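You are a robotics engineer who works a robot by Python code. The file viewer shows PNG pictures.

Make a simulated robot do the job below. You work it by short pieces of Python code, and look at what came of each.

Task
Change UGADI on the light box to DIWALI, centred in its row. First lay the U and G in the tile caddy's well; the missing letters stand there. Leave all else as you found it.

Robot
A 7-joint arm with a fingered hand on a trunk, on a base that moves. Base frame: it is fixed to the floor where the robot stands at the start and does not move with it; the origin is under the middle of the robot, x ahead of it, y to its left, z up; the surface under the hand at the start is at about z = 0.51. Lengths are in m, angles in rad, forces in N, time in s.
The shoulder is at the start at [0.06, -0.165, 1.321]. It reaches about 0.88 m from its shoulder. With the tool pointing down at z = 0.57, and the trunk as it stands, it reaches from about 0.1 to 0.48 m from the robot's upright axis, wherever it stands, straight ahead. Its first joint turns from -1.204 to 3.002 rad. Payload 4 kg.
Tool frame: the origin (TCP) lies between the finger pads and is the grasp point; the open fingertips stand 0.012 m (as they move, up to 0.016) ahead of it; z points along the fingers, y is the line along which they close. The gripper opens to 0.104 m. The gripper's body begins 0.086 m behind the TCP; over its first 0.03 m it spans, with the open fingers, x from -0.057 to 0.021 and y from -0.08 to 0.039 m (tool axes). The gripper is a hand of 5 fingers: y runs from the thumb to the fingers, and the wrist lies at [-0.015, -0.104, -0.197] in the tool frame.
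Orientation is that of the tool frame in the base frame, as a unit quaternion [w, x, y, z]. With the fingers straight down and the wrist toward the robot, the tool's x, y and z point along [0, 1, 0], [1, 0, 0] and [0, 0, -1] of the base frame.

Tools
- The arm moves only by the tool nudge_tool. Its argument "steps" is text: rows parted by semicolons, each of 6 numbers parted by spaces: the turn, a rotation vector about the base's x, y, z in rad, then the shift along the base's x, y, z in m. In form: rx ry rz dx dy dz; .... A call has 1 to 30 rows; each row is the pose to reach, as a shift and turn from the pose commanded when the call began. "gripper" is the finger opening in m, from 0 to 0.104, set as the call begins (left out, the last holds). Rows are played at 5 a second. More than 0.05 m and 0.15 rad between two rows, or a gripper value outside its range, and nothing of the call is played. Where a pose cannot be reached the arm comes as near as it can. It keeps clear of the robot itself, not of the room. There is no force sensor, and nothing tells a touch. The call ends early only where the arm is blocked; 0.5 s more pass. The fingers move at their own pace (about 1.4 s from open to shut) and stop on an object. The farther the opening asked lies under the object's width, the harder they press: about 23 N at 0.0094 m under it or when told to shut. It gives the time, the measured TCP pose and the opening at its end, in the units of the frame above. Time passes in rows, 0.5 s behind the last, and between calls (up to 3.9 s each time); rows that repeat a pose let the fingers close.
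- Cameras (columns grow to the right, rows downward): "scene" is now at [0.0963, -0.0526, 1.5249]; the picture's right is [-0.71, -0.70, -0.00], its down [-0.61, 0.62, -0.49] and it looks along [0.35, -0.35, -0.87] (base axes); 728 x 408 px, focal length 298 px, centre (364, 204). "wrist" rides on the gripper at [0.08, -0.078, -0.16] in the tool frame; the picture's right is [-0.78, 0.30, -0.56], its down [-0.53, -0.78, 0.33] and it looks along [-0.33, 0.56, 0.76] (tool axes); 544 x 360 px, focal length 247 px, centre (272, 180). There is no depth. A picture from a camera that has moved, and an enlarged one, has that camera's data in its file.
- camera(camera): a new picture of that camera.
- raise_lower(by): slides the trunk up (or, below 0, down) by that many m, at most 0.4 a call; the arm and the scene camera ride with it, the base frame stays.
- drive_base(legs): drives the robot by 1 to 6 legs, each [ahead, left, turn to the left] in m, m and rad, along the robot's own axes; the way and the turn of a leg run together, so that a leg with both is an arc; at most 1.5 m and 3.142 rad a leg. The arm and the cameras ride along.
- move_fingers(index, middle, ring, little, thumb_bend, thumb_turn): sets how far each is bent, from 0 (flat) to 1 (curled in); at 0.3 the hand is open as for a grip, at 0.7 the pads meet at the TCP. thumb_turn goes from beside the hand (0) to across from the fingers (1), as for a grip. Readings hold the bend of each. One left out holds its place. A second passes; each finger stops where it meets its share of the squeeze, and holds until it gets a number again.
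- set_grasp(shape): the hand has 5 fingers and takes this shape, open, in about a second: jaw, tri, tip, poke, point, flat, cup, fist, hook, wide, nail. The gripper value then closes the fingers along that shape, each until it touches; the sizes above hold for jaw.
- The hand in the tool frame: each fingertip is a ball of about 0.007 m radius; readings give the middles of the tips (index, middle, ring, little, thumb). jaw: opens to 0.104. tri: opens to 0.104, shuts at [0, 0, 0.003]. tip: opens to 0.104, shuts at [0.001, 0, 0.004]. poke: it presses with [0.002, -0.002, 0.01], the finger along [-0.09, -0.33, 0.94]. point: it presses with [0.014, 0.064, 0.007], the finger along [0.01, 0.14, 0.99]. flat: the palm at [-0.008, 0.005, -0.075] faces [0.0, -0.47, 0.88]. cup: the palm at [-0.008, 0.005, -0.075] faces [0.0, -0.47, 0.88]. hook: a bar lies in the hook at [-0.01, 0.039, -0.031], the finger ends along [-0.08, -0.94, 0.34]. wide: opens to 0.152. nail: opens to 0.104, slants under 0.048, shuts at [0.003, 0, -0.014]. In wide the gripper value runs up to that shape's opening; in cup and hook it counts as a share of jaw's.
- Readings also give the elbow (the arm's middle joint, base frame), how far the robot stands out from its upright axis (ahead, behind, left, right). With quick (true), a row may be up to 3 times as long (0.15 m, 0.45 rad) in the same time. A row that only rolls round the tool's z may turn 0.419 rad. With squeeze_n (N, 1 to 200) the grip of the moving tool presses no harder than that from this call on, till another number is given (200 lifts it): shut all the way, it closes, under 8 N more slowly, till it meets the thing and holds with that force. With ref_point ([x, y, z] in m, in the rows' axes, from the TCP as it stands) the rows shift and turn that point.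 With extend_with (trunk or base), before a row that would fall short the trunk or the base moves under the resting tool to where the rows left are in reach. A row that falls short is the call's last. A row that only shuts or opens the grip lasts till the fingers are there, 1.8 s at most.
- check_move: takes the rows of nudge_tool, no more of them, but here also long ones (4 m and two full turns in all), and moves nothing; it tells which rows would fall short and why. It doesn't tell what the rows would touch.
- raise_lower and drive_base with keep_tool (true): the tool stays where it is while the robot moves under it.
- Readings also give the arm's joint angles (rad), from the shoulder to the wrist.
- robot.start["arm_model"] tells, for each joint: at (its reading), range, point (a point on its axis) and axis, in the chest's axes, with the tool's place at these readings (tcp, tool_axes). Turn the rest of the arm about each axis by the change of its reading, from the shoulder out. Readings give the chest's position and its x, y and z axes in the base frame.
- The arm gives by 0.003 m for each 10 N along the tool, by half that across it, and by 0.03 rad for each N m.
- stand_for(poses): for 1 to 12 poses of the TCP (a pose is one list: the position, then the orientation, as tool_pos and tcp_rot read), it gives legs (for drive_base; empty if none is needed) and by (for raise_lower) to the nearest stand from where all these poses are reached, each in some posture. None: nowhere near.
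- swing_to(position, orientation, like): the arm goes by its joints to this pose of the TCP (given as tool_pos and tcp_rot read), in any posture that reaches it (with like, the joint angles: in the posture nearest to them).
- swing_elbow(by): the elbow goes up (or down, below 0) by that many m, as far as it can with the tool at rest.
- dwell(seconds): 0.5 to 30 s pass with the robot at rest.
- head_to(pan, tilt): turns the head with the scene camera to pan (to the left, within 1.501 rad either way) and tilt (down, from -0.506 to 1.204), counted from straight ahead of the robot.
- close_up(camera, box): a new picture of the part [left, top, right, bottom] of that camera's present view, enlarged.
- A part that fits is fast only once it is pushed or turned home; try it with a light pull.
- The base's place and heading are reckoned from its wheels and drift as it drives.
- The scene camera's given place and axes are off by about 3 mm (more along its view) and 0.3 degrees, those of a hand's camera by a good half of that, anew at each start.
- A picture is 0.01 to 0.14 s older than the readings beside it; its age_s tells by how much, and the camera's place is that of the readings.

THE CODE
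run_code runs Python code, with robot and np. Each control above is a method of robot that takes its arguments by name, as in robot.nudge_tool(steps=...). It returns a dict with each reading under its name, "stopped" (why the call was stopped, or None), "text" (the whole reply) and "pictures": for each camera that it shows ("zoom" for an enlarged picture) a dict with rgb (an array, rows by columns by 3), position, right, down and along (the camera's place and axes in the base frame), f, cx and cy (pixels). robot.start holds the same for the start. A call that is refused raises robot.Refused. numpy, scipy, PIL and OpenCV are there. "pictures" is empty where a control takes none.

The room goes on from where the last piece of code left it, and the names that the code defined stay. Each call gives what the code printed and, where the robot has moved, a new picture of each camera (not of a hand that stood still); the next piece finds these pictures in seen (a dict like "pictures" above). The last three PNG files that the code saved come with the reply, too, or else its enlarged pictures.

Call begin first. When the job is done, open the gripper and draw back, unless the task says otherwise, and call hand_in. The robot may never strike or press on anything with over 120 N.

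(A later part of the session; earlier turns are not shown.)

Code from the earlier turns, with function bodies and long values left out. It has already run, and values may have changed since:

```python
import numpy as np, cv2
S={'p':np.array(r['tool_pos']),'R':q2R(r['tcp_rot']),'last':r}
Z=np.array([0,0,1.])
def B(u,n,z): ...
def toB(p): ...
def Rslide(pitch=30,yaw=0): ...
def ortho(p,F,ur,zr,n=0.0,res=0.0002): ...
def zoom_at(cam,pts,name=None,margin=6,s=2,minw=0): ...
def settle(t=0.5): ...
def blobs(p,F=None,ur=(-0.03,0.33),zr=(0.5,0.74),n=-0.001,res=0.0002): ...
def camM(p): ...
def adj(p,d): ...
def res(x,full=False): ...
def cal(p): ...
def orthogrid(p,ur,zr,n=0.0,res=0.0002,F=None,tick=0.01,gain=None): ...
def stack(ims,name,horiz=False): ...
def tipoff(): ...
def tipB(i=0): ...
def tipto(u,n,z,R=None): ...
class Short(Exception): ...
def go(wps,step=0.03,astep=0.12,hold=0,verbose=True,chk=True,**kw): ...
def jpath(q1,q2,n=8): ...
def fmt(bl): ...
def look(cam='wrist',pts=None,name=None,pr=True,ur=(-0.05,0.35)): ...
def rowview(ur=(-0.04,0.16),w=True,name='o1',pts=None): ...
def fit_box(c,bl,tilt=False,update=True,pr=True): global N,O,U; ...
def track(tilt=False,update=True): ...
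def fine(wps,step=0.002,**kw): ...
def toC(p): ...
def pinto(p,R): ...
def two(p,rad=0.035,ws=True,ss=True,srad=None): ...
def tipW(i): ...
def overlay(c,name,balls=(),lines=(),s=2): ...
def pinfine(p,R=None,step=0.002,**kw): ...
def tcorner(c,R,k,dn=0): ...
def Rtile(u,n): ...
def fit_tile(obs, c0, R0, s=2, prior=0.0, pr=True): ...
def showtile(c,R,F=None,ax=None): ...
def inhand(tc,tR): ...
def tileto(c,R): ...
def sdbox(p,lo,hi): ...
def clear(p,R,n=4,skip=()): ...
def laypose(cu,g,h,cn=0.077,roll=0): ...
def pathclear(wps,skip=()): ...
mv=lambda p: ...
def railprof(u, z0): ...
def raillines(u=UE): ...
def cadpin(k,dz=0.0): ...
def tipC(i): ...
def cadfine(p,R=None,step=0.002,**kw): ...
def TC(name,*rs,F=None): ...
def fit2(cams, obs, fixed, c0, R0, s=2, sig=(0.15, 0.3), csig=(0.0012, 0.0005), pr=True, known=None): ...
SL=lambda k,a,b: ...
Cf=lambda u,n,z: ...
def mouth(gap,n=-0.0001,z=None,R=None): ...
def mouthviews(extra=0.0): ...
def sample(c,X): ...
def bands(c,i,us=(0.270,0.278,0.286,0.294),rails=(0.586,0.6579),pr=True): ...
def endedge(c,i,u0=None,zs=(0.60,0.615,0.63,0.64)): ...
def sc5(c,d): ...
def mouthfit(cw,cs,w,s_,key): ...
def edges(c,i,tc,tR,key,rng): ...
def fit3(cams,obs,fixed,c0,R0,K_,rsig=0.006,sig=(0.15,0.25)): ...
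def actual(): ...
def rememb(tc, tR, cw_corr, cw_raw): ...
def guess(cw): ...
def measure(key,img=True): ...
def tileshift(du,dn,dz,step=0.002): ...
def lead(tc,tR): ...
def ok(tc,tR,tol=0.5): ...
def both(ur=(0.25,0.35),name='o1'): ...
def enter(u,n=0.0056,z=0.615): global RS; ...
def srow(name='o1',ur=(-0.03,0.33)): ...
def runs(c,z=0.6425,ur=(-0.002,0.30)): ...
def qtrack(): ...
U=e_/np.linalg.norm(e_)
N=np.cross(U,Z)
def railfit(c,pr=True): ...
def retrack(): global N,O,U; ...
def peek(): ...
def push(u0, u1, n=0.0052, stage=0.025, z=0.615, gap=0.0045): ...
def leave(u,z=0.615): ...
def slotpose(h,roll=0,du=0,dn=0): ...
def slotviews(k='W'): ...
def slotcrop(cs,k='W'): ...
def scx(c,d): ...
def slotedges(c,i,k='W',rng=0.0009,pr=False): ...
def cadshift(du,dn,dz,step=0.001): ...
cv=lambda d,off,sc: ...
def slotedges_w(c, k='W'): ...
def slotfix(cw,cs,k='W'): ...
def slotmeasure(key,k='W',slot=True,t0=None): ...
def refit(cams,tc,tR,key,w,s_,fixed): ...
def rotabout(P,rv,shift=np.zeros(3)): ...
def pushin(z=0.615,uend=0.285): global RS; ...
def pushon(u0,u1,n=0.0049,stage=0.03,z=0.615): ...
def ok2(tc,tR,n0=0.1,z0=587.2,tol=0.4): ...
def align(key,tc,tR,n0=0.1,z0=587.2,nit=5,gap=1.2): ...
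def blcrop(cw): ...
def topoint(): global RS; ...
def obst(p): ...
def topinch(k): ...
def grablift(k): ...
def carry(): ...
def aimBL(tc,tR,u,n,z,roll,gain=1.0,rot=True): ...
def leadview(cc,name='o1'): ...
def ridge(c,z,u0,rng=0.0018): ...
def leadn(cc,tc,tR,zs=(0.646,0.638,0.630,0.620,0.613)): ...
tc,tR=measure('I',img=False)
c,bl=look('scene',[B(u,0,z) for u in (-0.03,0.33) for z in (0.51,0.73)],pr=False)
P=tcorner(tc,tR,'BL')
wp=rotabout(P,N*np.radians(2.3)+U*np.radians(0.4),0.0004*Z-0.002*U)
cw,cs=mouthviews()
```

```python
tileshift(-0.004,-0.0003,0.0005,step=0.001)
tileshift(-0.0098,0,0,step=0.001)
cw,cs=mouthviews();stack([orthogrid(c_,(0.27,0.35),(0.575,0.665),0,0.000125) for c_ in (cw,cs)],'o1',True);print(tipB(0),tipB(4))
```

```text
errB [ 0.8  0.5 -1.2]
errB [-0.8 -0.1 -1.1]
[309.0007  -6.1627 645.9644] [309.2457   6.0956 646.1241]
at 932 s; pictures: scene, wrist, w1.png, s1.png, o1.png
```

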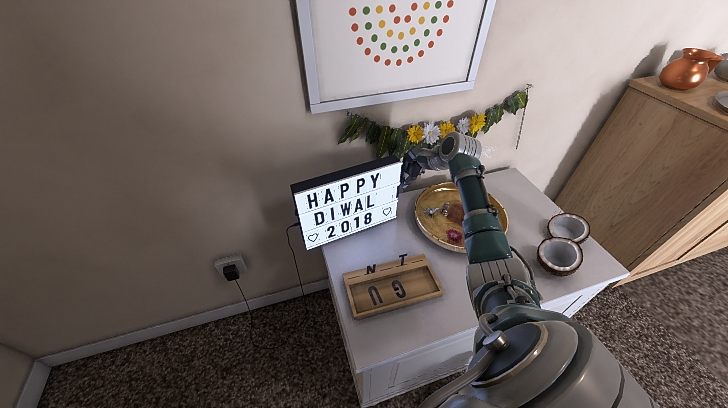

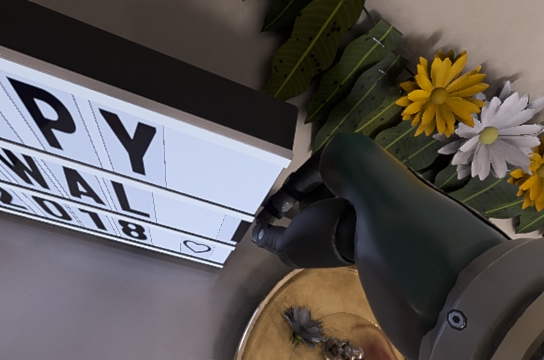

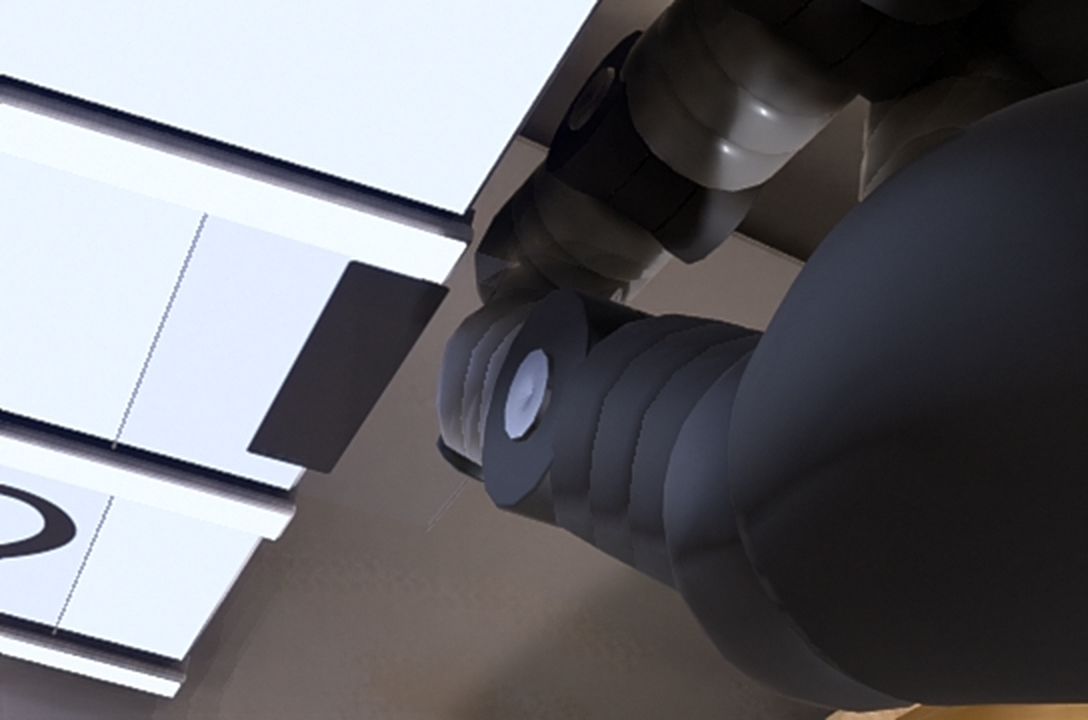

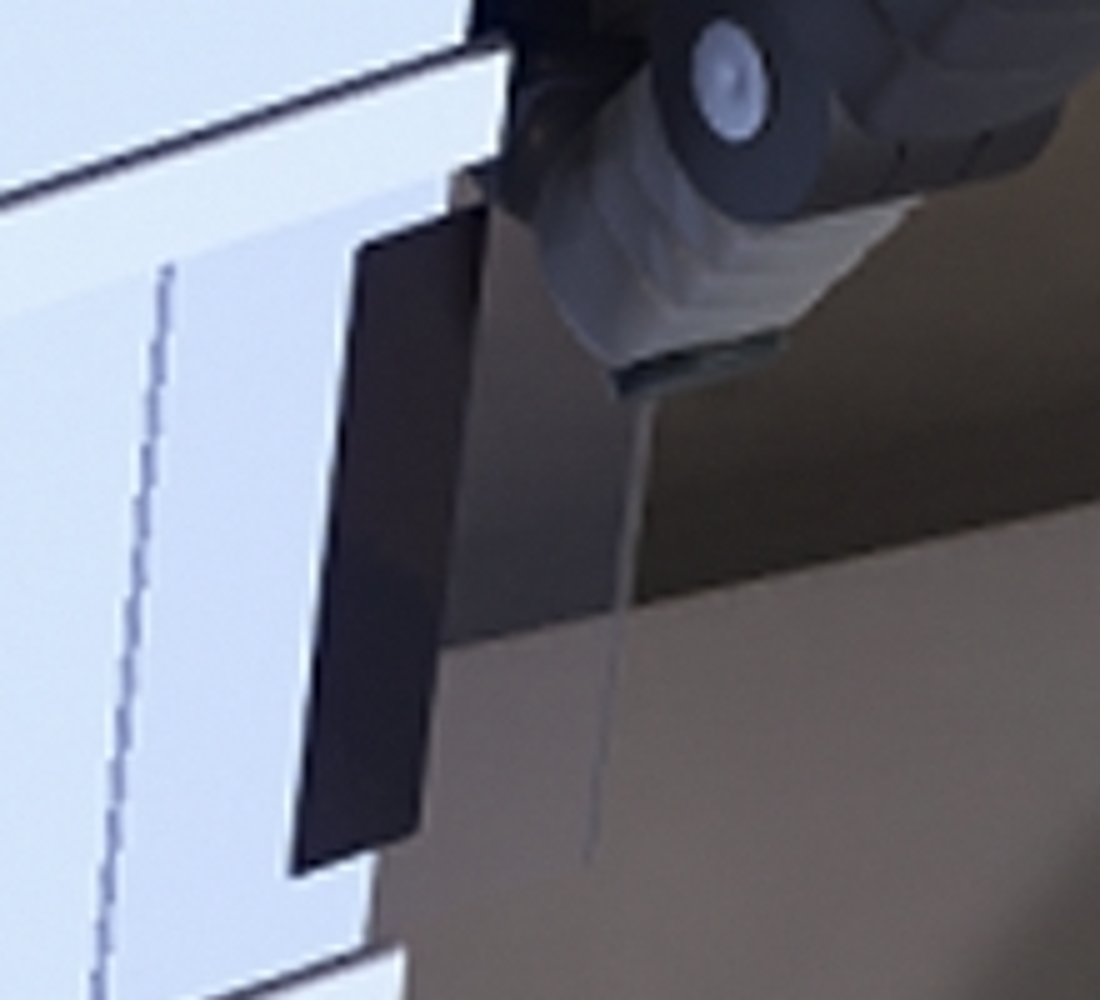

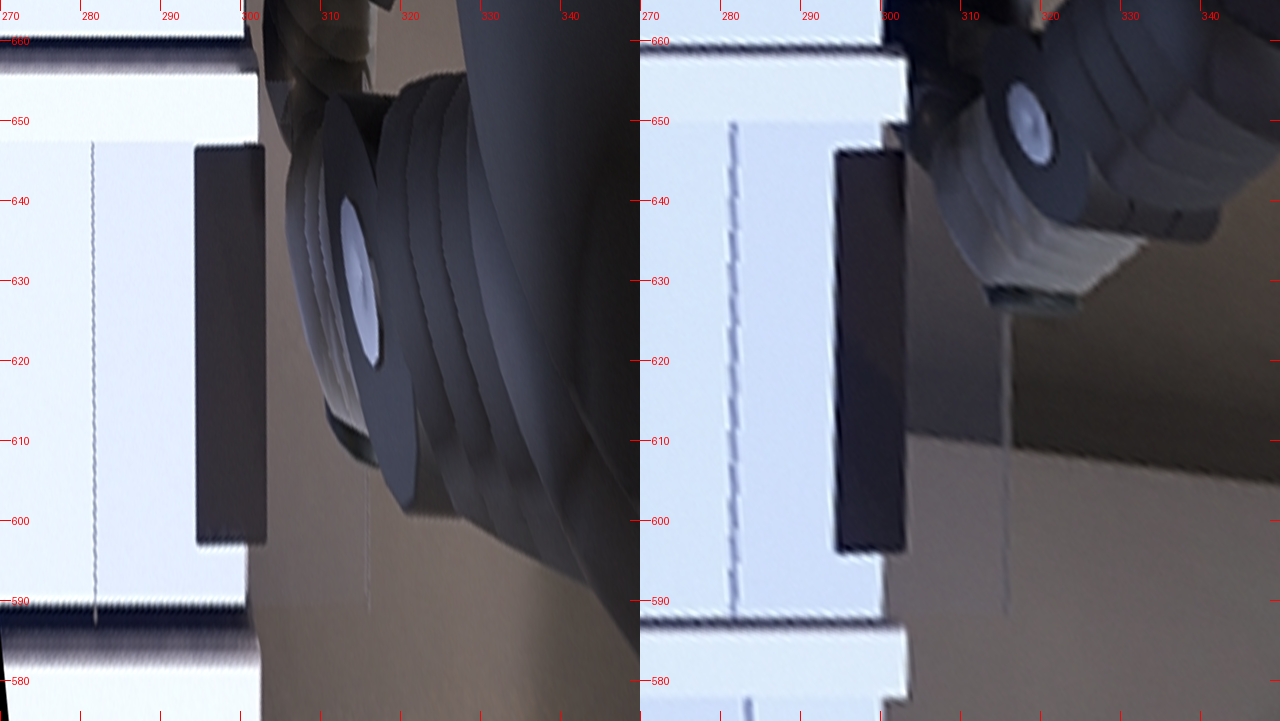

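```python
tileshift(-0.001,0,-0.0006,step=0.001)
r=go([(S['p'],None)],hold=6,gripper=0.010,verbose=False);r=settle(0.8);print(r['finger_gap'],tipB(0),tipB(4))
go([(S['p']+0.025*U,None)],step=0.003,verbose=False);settle()
cw,cs=both();c=retrack();print(runs(c))
```

```text
errB [ 0.3  0.3 -0.3]
0.0097 [310.8417 -11.1021 646.2277] [309.0798  13.2612 645.3529]
rails: n=40 dnL 0.62 dnR 1.03 rms 0.10 upper-lower 0.19
moved since last L [0. 0.] R [-0.1  0.1] | total L [10.7  0.9] R [6.5 1.8]
mid (53.3,620.8,986) (91.0,620.8,440) (131.2,620.8,1012) (170.3,620.8,809) (209.1,620.8,548)
[(-2.0, 1.1), (40.4, 63.1), (86.8, 95.1), (116.0, 122.3), (127.8, 134.5), (140.2, 146.3), (165.2, 175.3), (197.5, 205.4)]
at 939 s; pictures: scene, wrist, o1.png
```

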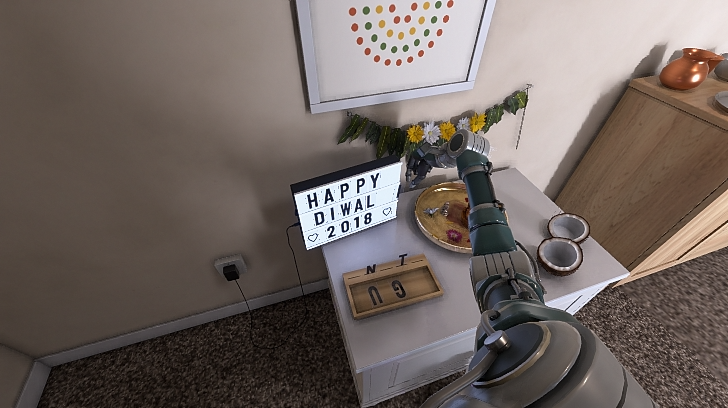

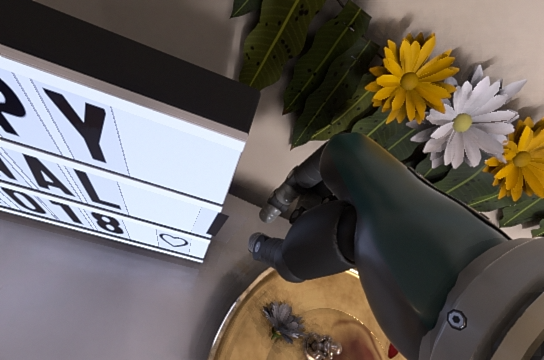

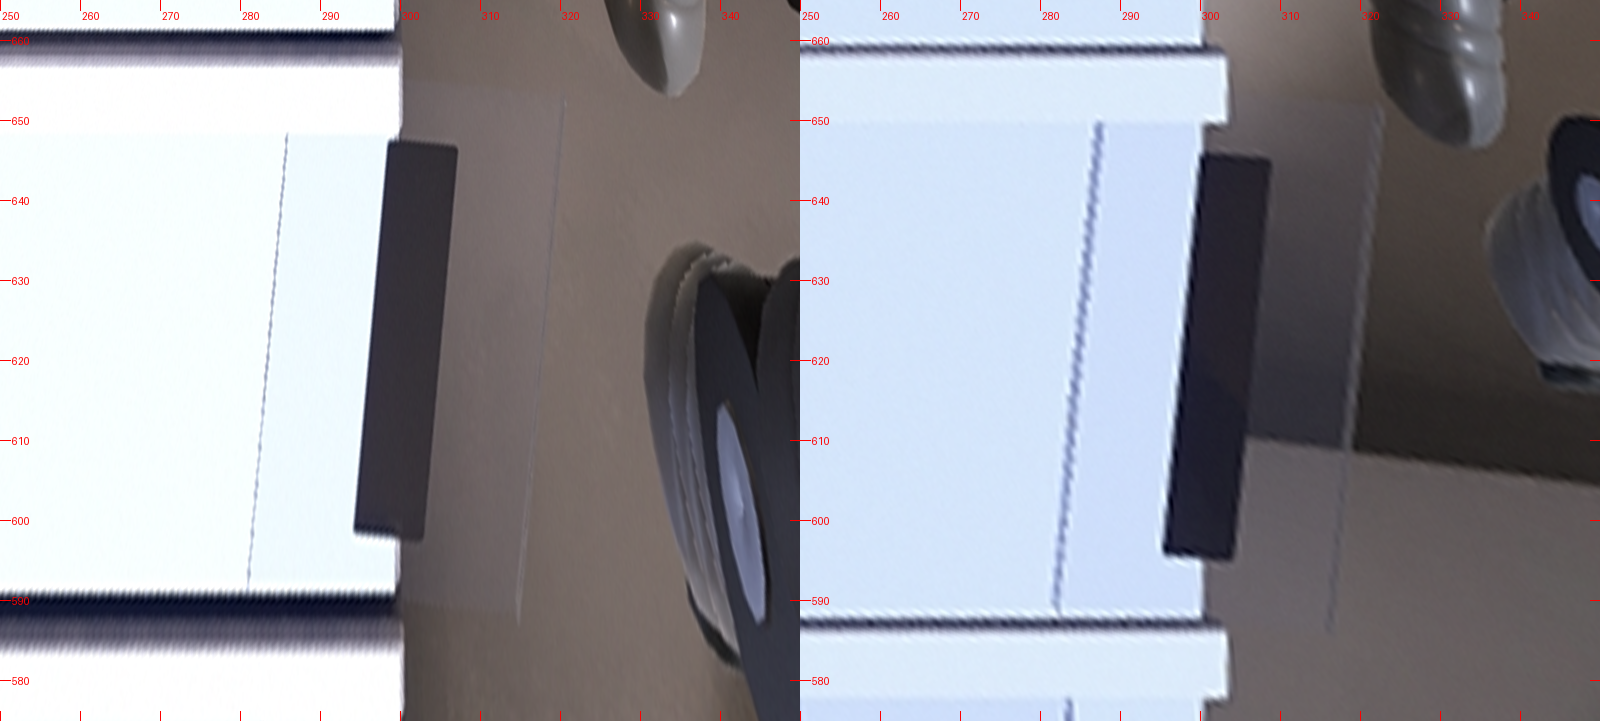

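```python
r=go([(S['p'],None)],hold=8,gripper=0,squeeze_n=6,verbose=False);r=settle();print(r['finger_gap'],tipB(0),tipB(4))
dz=(625-(tipB(0)[2]+tipB(4)[2])/2)/1000
go([(S['p']+dz*Z,None)],step=0.003,verbose=False);settle();print(tipB(0),tipB(4),clear(S['p']-0.025*U,S['R']))
cw,cs=both()
```

```text
0.0 [333.0465  -3.0706 645.5502] [334.2267   6.8366 644.8066]
[332.4684  -3.3459 625.3502] [333.6485   6.5614 624.6066] [(-0.4, 'iTip', 'box'), (1.7, 'tTip', 'box'), (3.8, 'iDIP', 'box'), (9.1, 'iPIP', 'box')]
at 944 s; pictures: scene, wrist, o1.png
```

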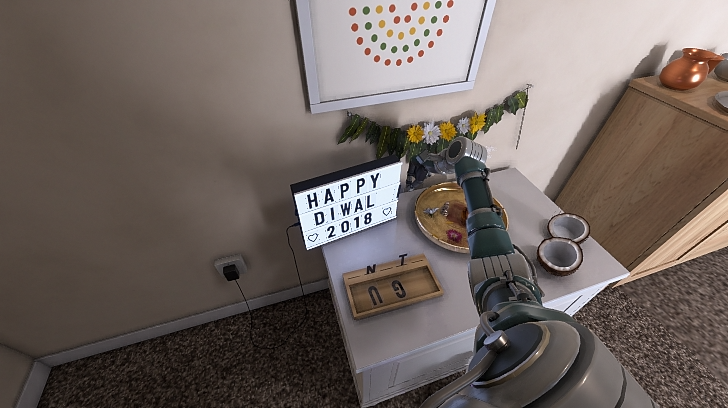

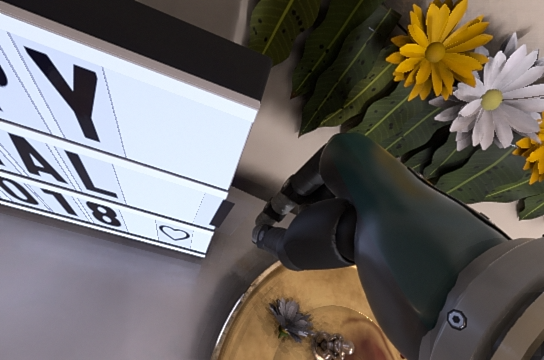

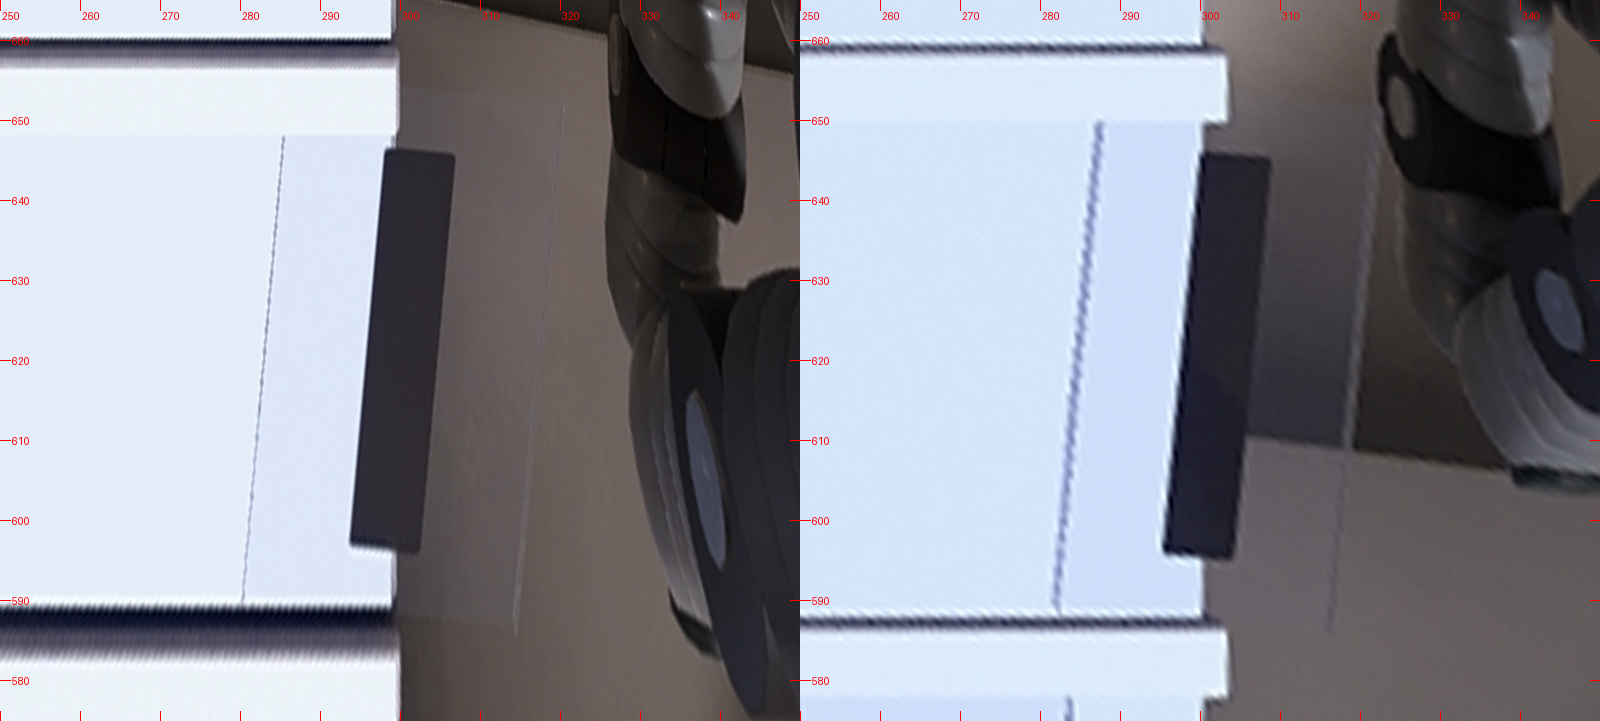

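```python
print(tipB(0), tipB(4))
```

```text
[332.4684  -3.3459 625.3502] [333.6485   6.5614 624.6066]
at 944 s; pictures: none, as the robot has not moved
```

```python
tileshift(-0.010,0,0,step=0.001)
print(tipB(0),tipB(4))
cw,cs=both()
```

```text
errB [ 0.3 -0.1 -0.8]
[323.3673  -3.5741 625.2582] [324.5469   6.3331 624.5128]
at 947 s; pictures: scene, wrist, o1.png
```

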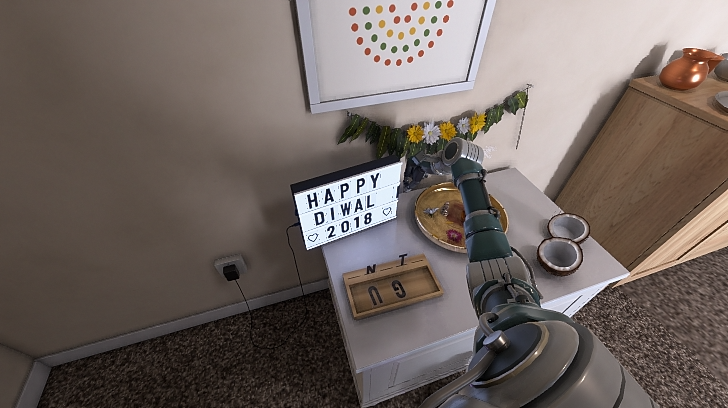

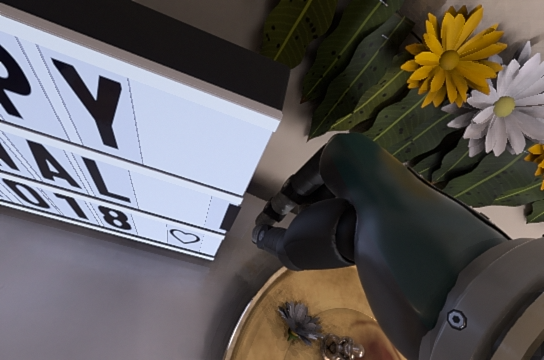

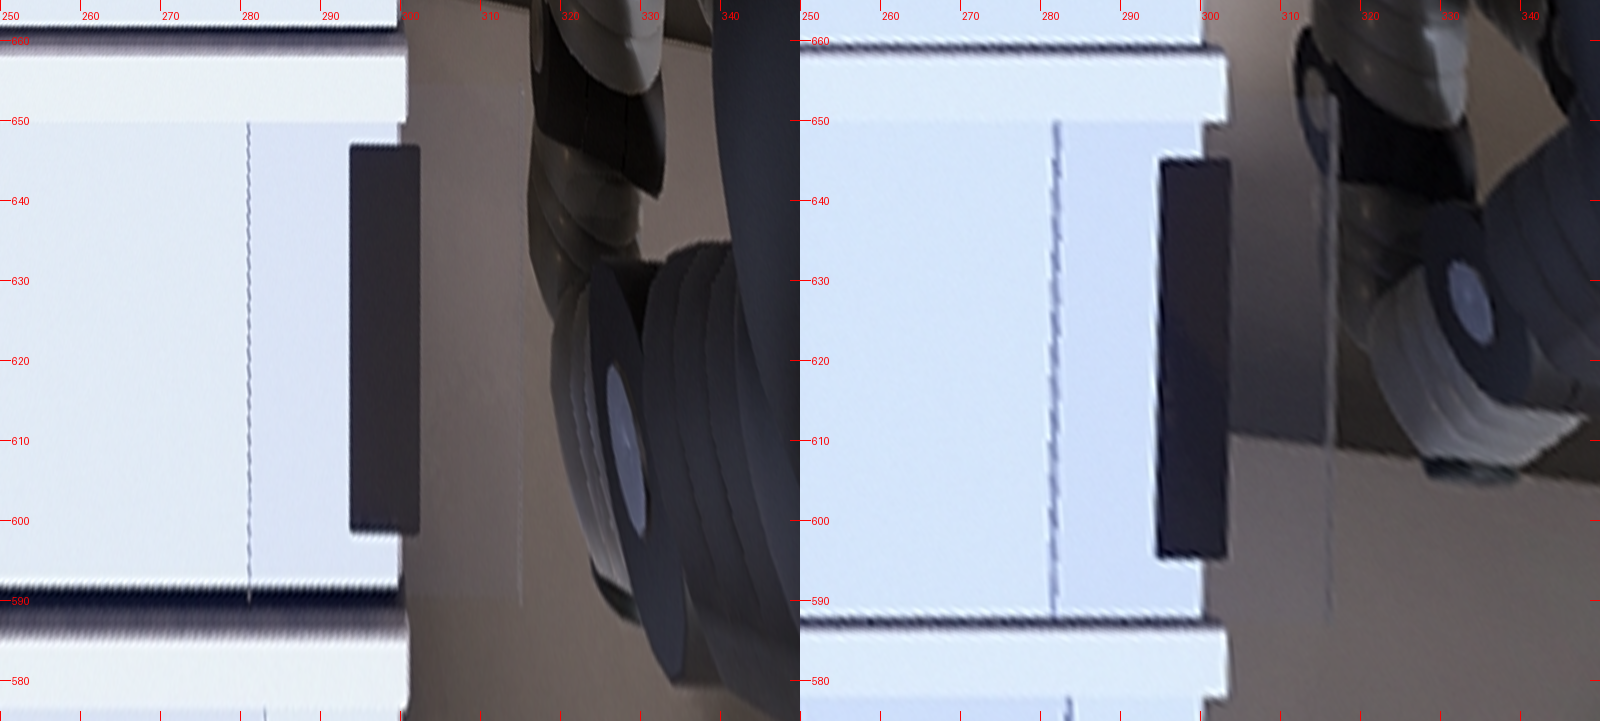

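```python
tileshift(-0.006,0,0,step=0.001)
print(tipB(0),tipB(4))
cw,cs=both()
```

```text
errB [ 1.1 -0.2 -0.3]
[318.9238  -2.1334 626.2027] [319.7893   4.9416 626.1292]
at 950 s; pictures: scene, wrist, o1.png
```

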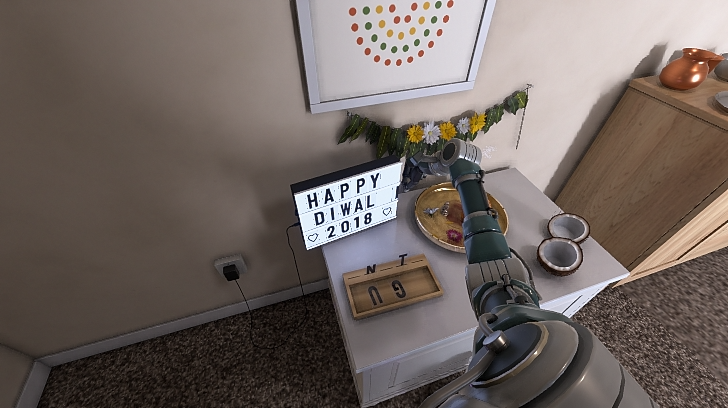

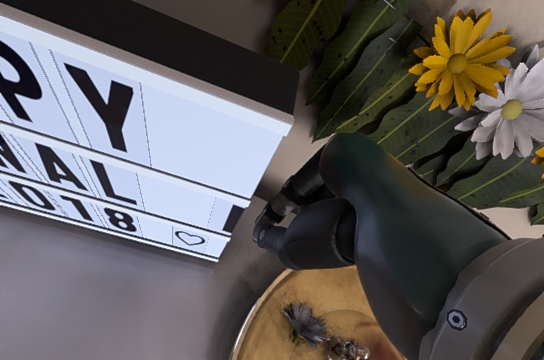

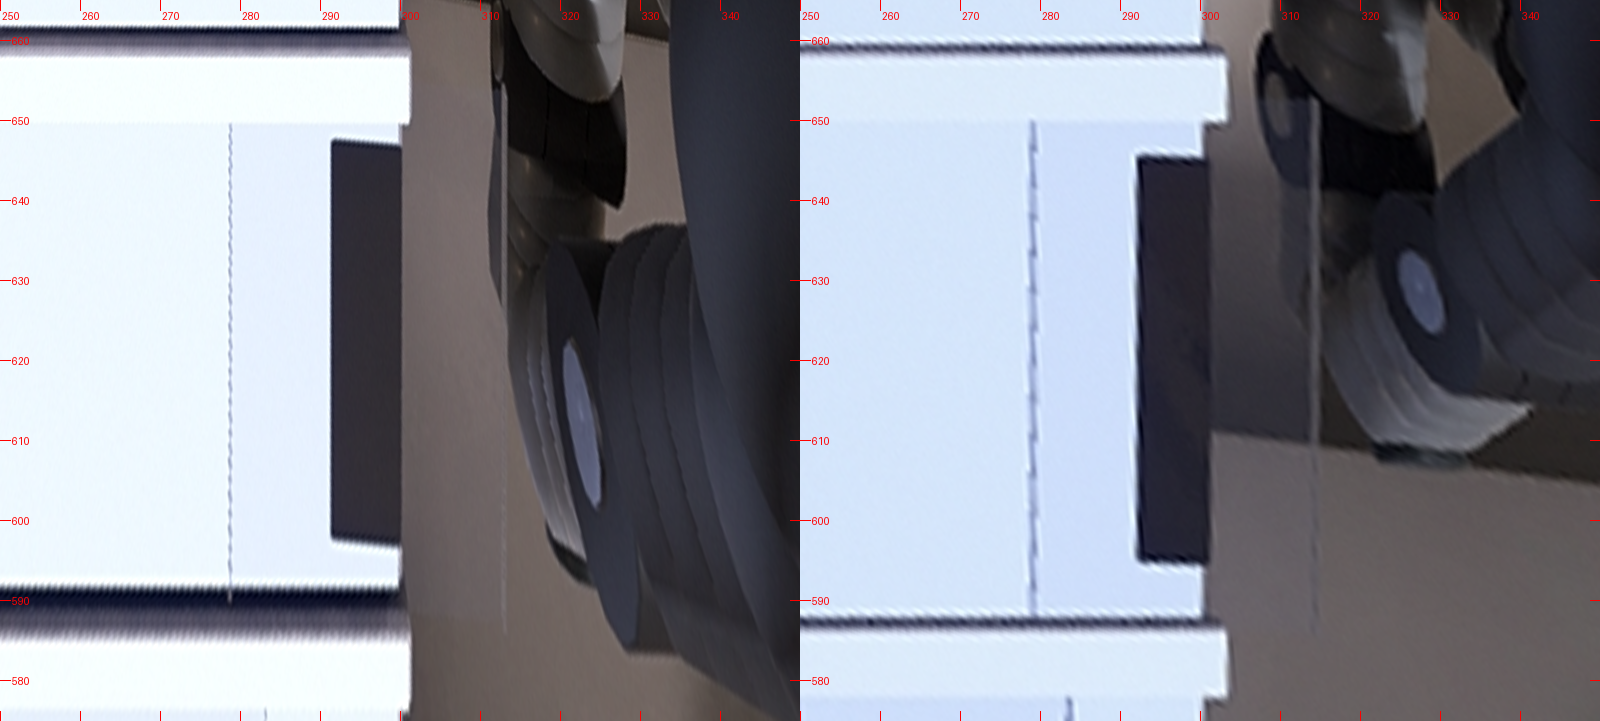

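```python
print(S['last']['text'][:600])
tileshift(-0.005,0,0,step=0.001)
print(tipB(0),tipB(4))
cw,cs=both()
```

```text
t: 949.5
tool_pos: [0.5405, -0.697, 0.6285]
tcp_rot: [-0.064, 0.81, 0.566, 0.138]
finger_gap: 0.0
shape: tip
bend: [0.7, 1.0, 1.0, 1.0, 0.7, 1.0]
fingertips: [[0.0018, 0.0024, 0.0031], [-0.0079, -0.0015, -0.0591], [-0.0248, -0.0043, -0.0655], [-0.0383, -0.0059, -0.0703], [0.0002, -0.0045, 0.0023]]
joint angles: [0.361, 0.686, 0.468, 1.108, 0.848, -1.166, -0.248]
elbow: [0.1561, -0.5259, 0.7644]
trunk travel left (down, up): [-0.493, 0.417]
robot x, y, heading: [-0.0104, -0.1362, -0.001]
stands out: [0.58, 0.24, 0.24, 0.647]
chest position: [-0.0061, -0.1395, 0.9983]
chest axes: [[1.0, 0.0006, 
errB [-0.8 -0.8 -1.4]
[311.9957  -2.7677 625.1027] [312.8613   4.3073 625.0292]
at 952 s; pictures: scene, wrist, o1.png
```

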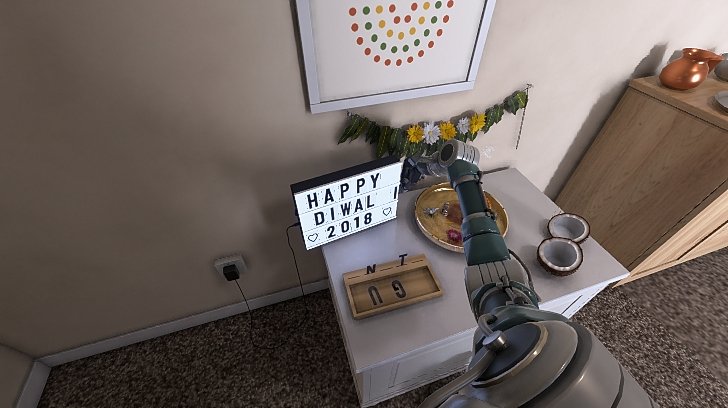

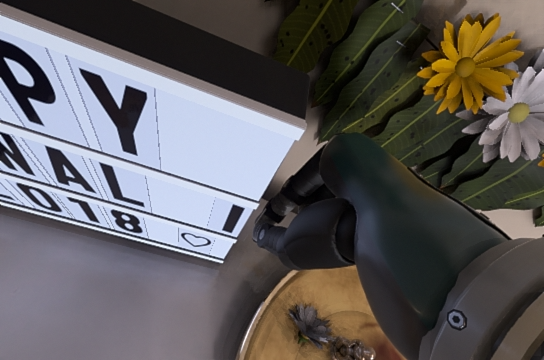

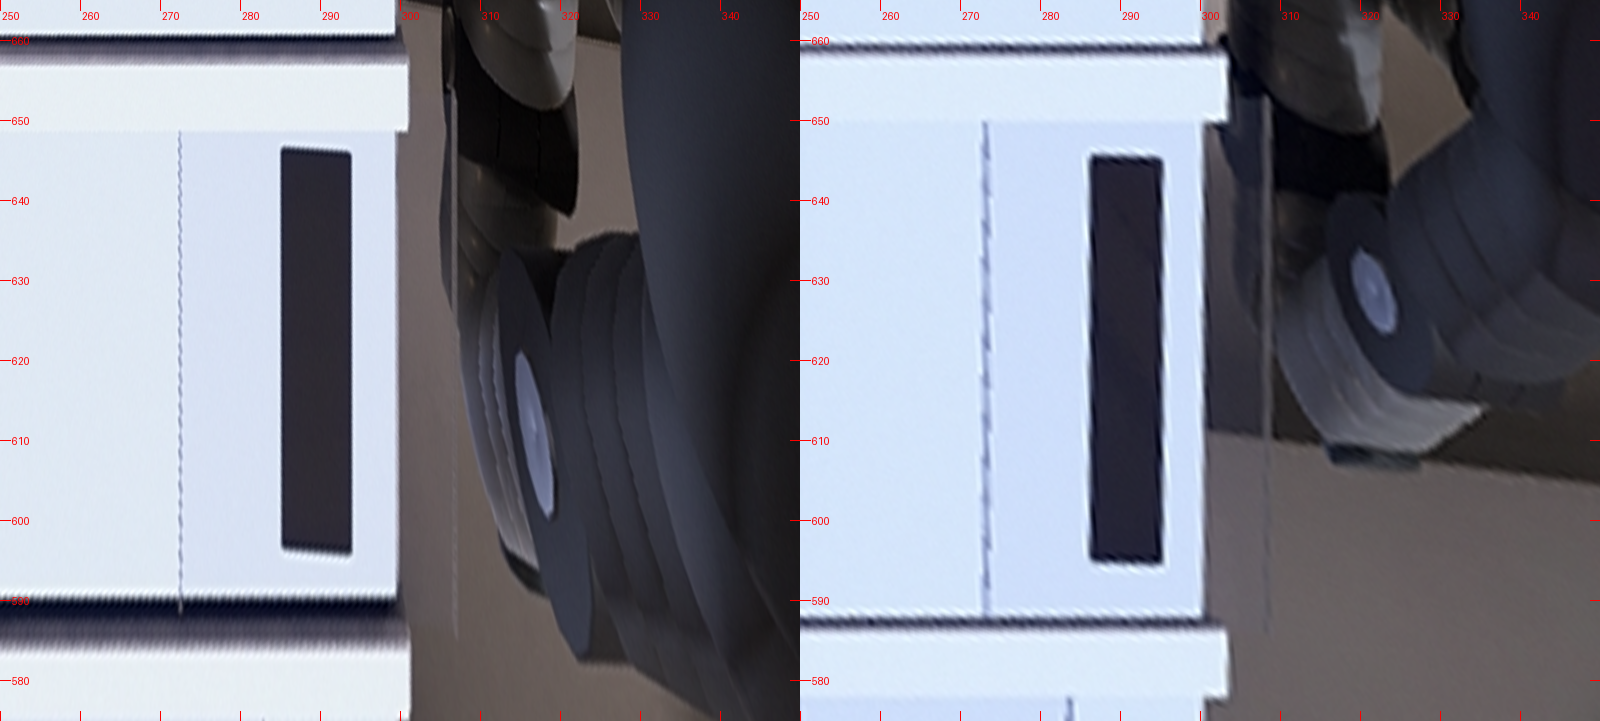

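```python
tileshift(0.006,0,0,step=0.001)
print(tipB(0),tipB(4))
cw,cs=both()
```

```text
errB [ 0.5  0.7 -1.5]
[319.3241  -1.3028 625.0027] [320.1896   5.7721 624.9292]
at 954 s; pictures: scene, wrist, o1.png
```

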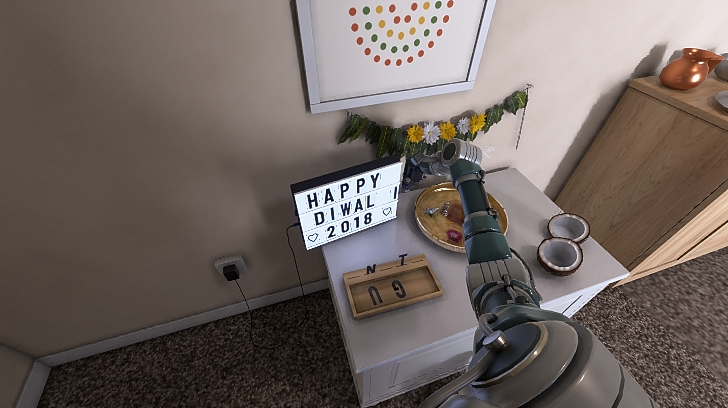

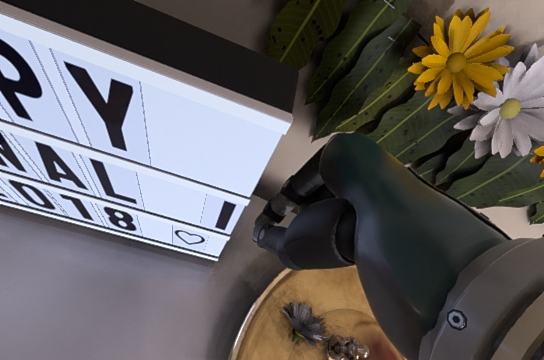

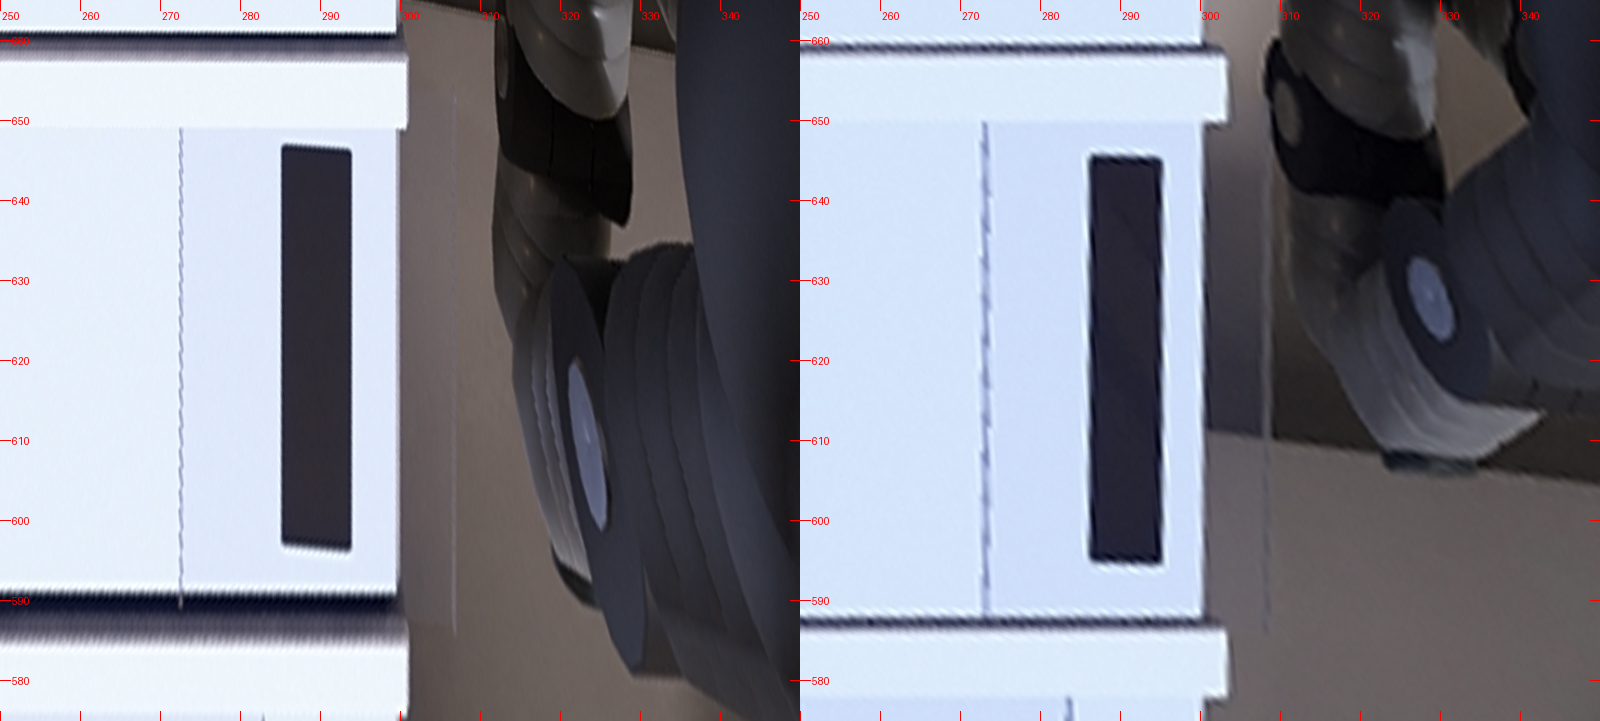

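```python
tileshift(0.018,0,0,step=0.003)
print(tipB(0),tipB(4))
topoint()
c=retrack()
```

```text
errB [-0.4  0.7 -1.9]
[336.4734  -1.3205 624.6027] [337.339    5.7545 624.5292]
path clear (31.2, 'iTip', 'box')
[-0.129, 0.218, -0.122, 2.023, -0.859, -1.311, 2.396] [0.0306, -0.3726, 0.6643]
[0.0144, 0.0619, 0.0009] [0.29, 1.0, 1.0, 1.0, 0.99, 0.87]
rails: n=38 dnL 0.67 dnR 1.05 rms 0.11 upper-lower 0.21
moved since last L [0.  0.2] R [0.1 0.2] | total L [10.7  1.1] R [6.7 2. ]
mid (53.3,620.8,986) (91.0,621.0,438) (131.1,620.8,1012) (170.3,620.8,810) (209.2,620.9,549) (290.7,620.0,451)
at 969 s; pictures: scene, wrist, 2138_zoom.png
```

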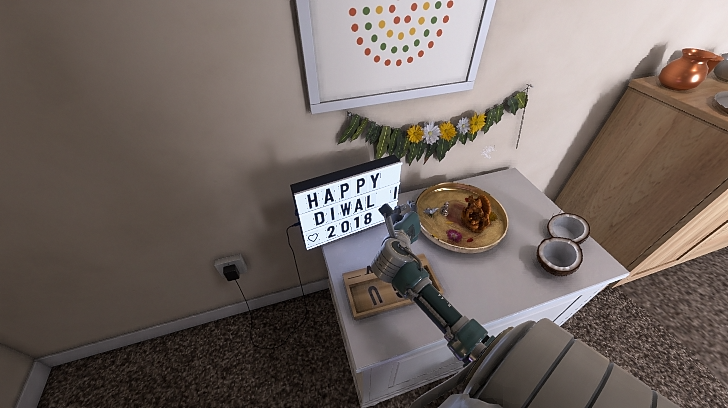

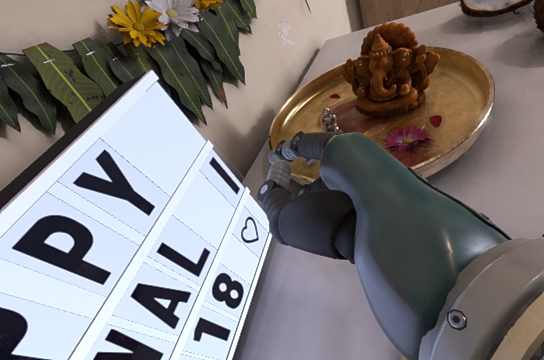

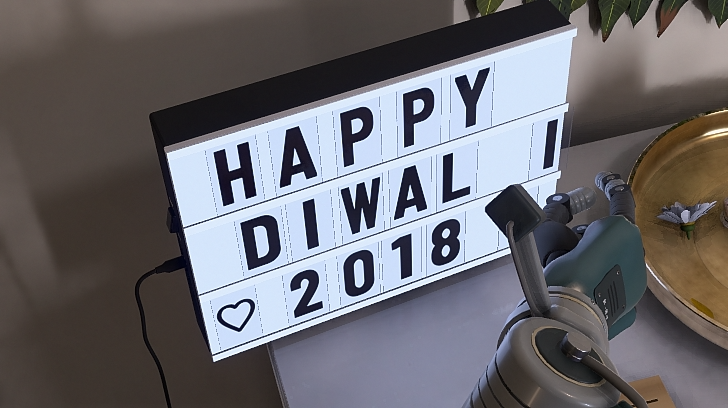

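```python
pushin()
```

```text
path clear (-7.1, 'iTip', 'box')
tip [327.4   1.1 614.4] [0.0144, 0.0619, 0.0009] 0.29 errB [-0.6  0.4 -0.5]
tip [310.7   0.3 612.7] [0.0144, 0.0619, 0.0009] 0.29 errB [-0.8 -0.4 -2.2]
[(200.0, 205.5), (207.7, 239.6), (284.5, 292.8)] [0.  0.7]
tip [286.7   6.3 613.2] [0.0138, 0.0624, -0.0002] 0.29 errB [-0.8  1.5 -1.9]
[(200.0, 209.2), (262.9, 271.2)] [ 0.2 -2.9]
at 981 s; pictures: scene, wrist, 2151_zoom.png, 2156_zoom.png
```

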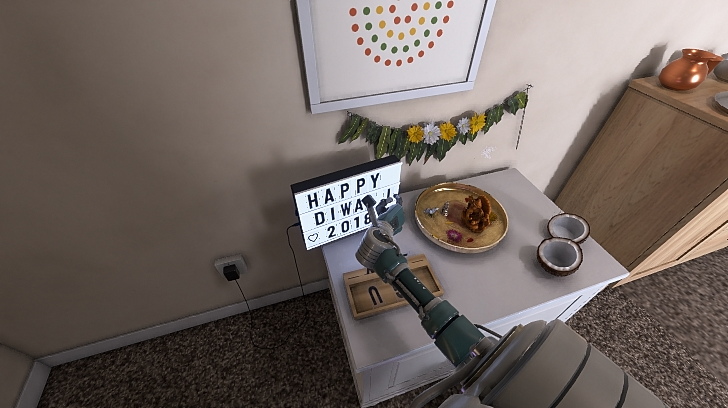

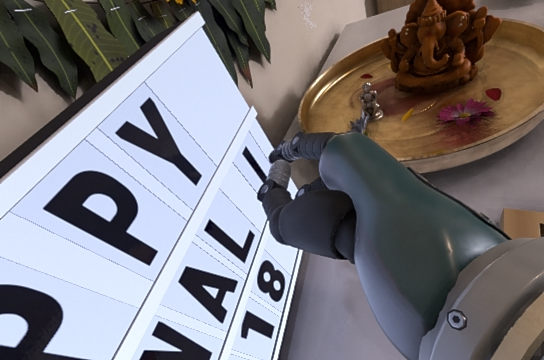

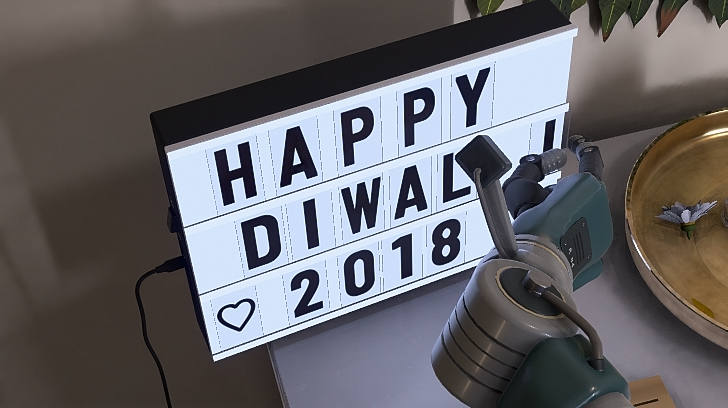

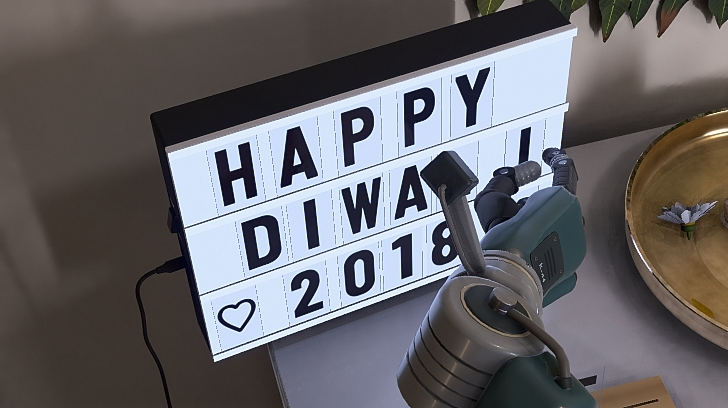

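```python
pushon(0.285,0.2667,n=0.0047)
go([tipto(0.30,0.06,0.63)],verbose=False);settle()
c=retrack()
```

```text
edge->266.7 errB [-1.2 -0.4 -1.2] box dn here -0.9 lean 0.2 [(245.1, 253.5)]
rails: n=38 dnL 0.65 dnR 1.09 rms 0.11 upper-lower 0.22
moved since last L [-0.5 -0.3] R [ 0.9 -0.7] | total L [10.2  0.7] R [7.6 1.3]
mid (53.3,620.8,985) (91.0,620.9,440) (131.1,620.8,1010) (170.2,620.8,807) (209.0,620.8,549) (249.4,621.0,438)
at 987 s; pictures: scene, wrist, 2162_zoom.png, 2172_zoom.png
```

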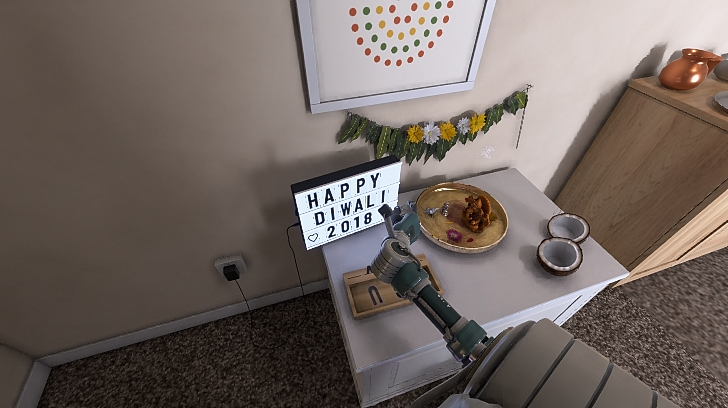

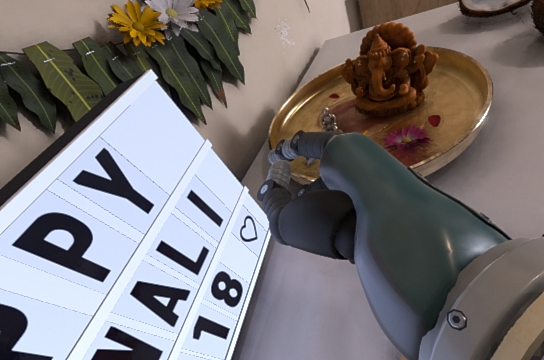

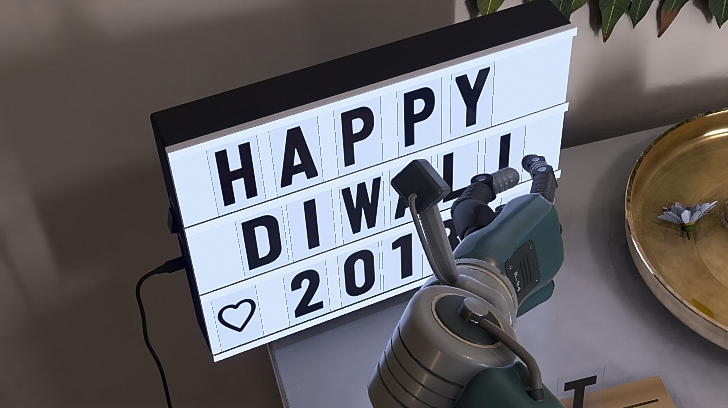

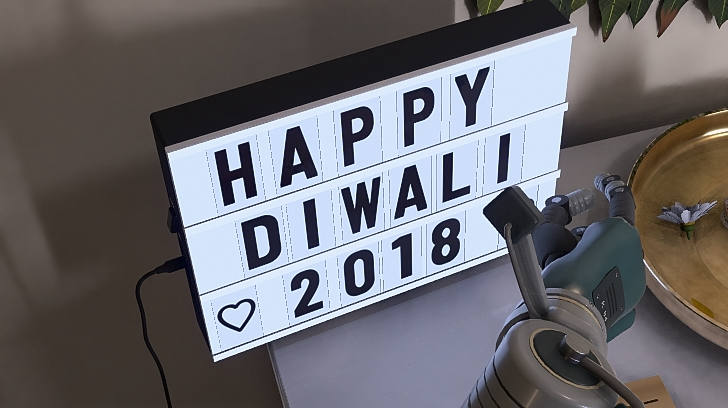

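```python
wps=[tipto(0.24,0.10,0.67),tipto(0.20,0.16,0.74)]
pathclear(wps)
for w_ in wps:
    r=go([w_],step=0.02,verbose=False)
r=settle(0.6);print(r['text'])
```

```text
path clear (30.4, 'lMCP', 'tileT')
t: 991.2
tool_pos: [0.4199, -0.4836, 0.7272]
tcp_rot: [0.059, 0.851, -0.102, 0.511]
finger_gap: 0.0959
shape: point
bend: [0.29, 1.0, 1.0, 1.0, 0.99, 0.87]
fingertips: [[0.0137, 0.0625, 0.0], [-0.0088, -0.0065, -0.0573], [-0.025, -0.0101, -0.0625], [-0.0364, -0.0105, -0.0675], [0.0177, 0.0311, -0.0266]]
joint angles: [-0.283, 0.314, -0.01, 2.356, -0.721, -1.433, 2.258]
elbow: [-0.0199, -0.4041, 0.6793]
trunk travel left (down, up): [-0.493, 0.417]
robot x, y, heading: [-0.0104, -0.1362, -0.001]
stands out: [0.431, 0.24, 0.24, 0.418]
chest position: [-0.0072, -0.1388, 0.9989]
chest axes: [[1.0, 0.0006, -0.0006], [-0.0006, 1.0, 0.0024], [0.0006, -0.0024, 1.0]]
head pan, tilt: [-0.681, 0.78]
at 991 s; pictures: scene, wrist
```

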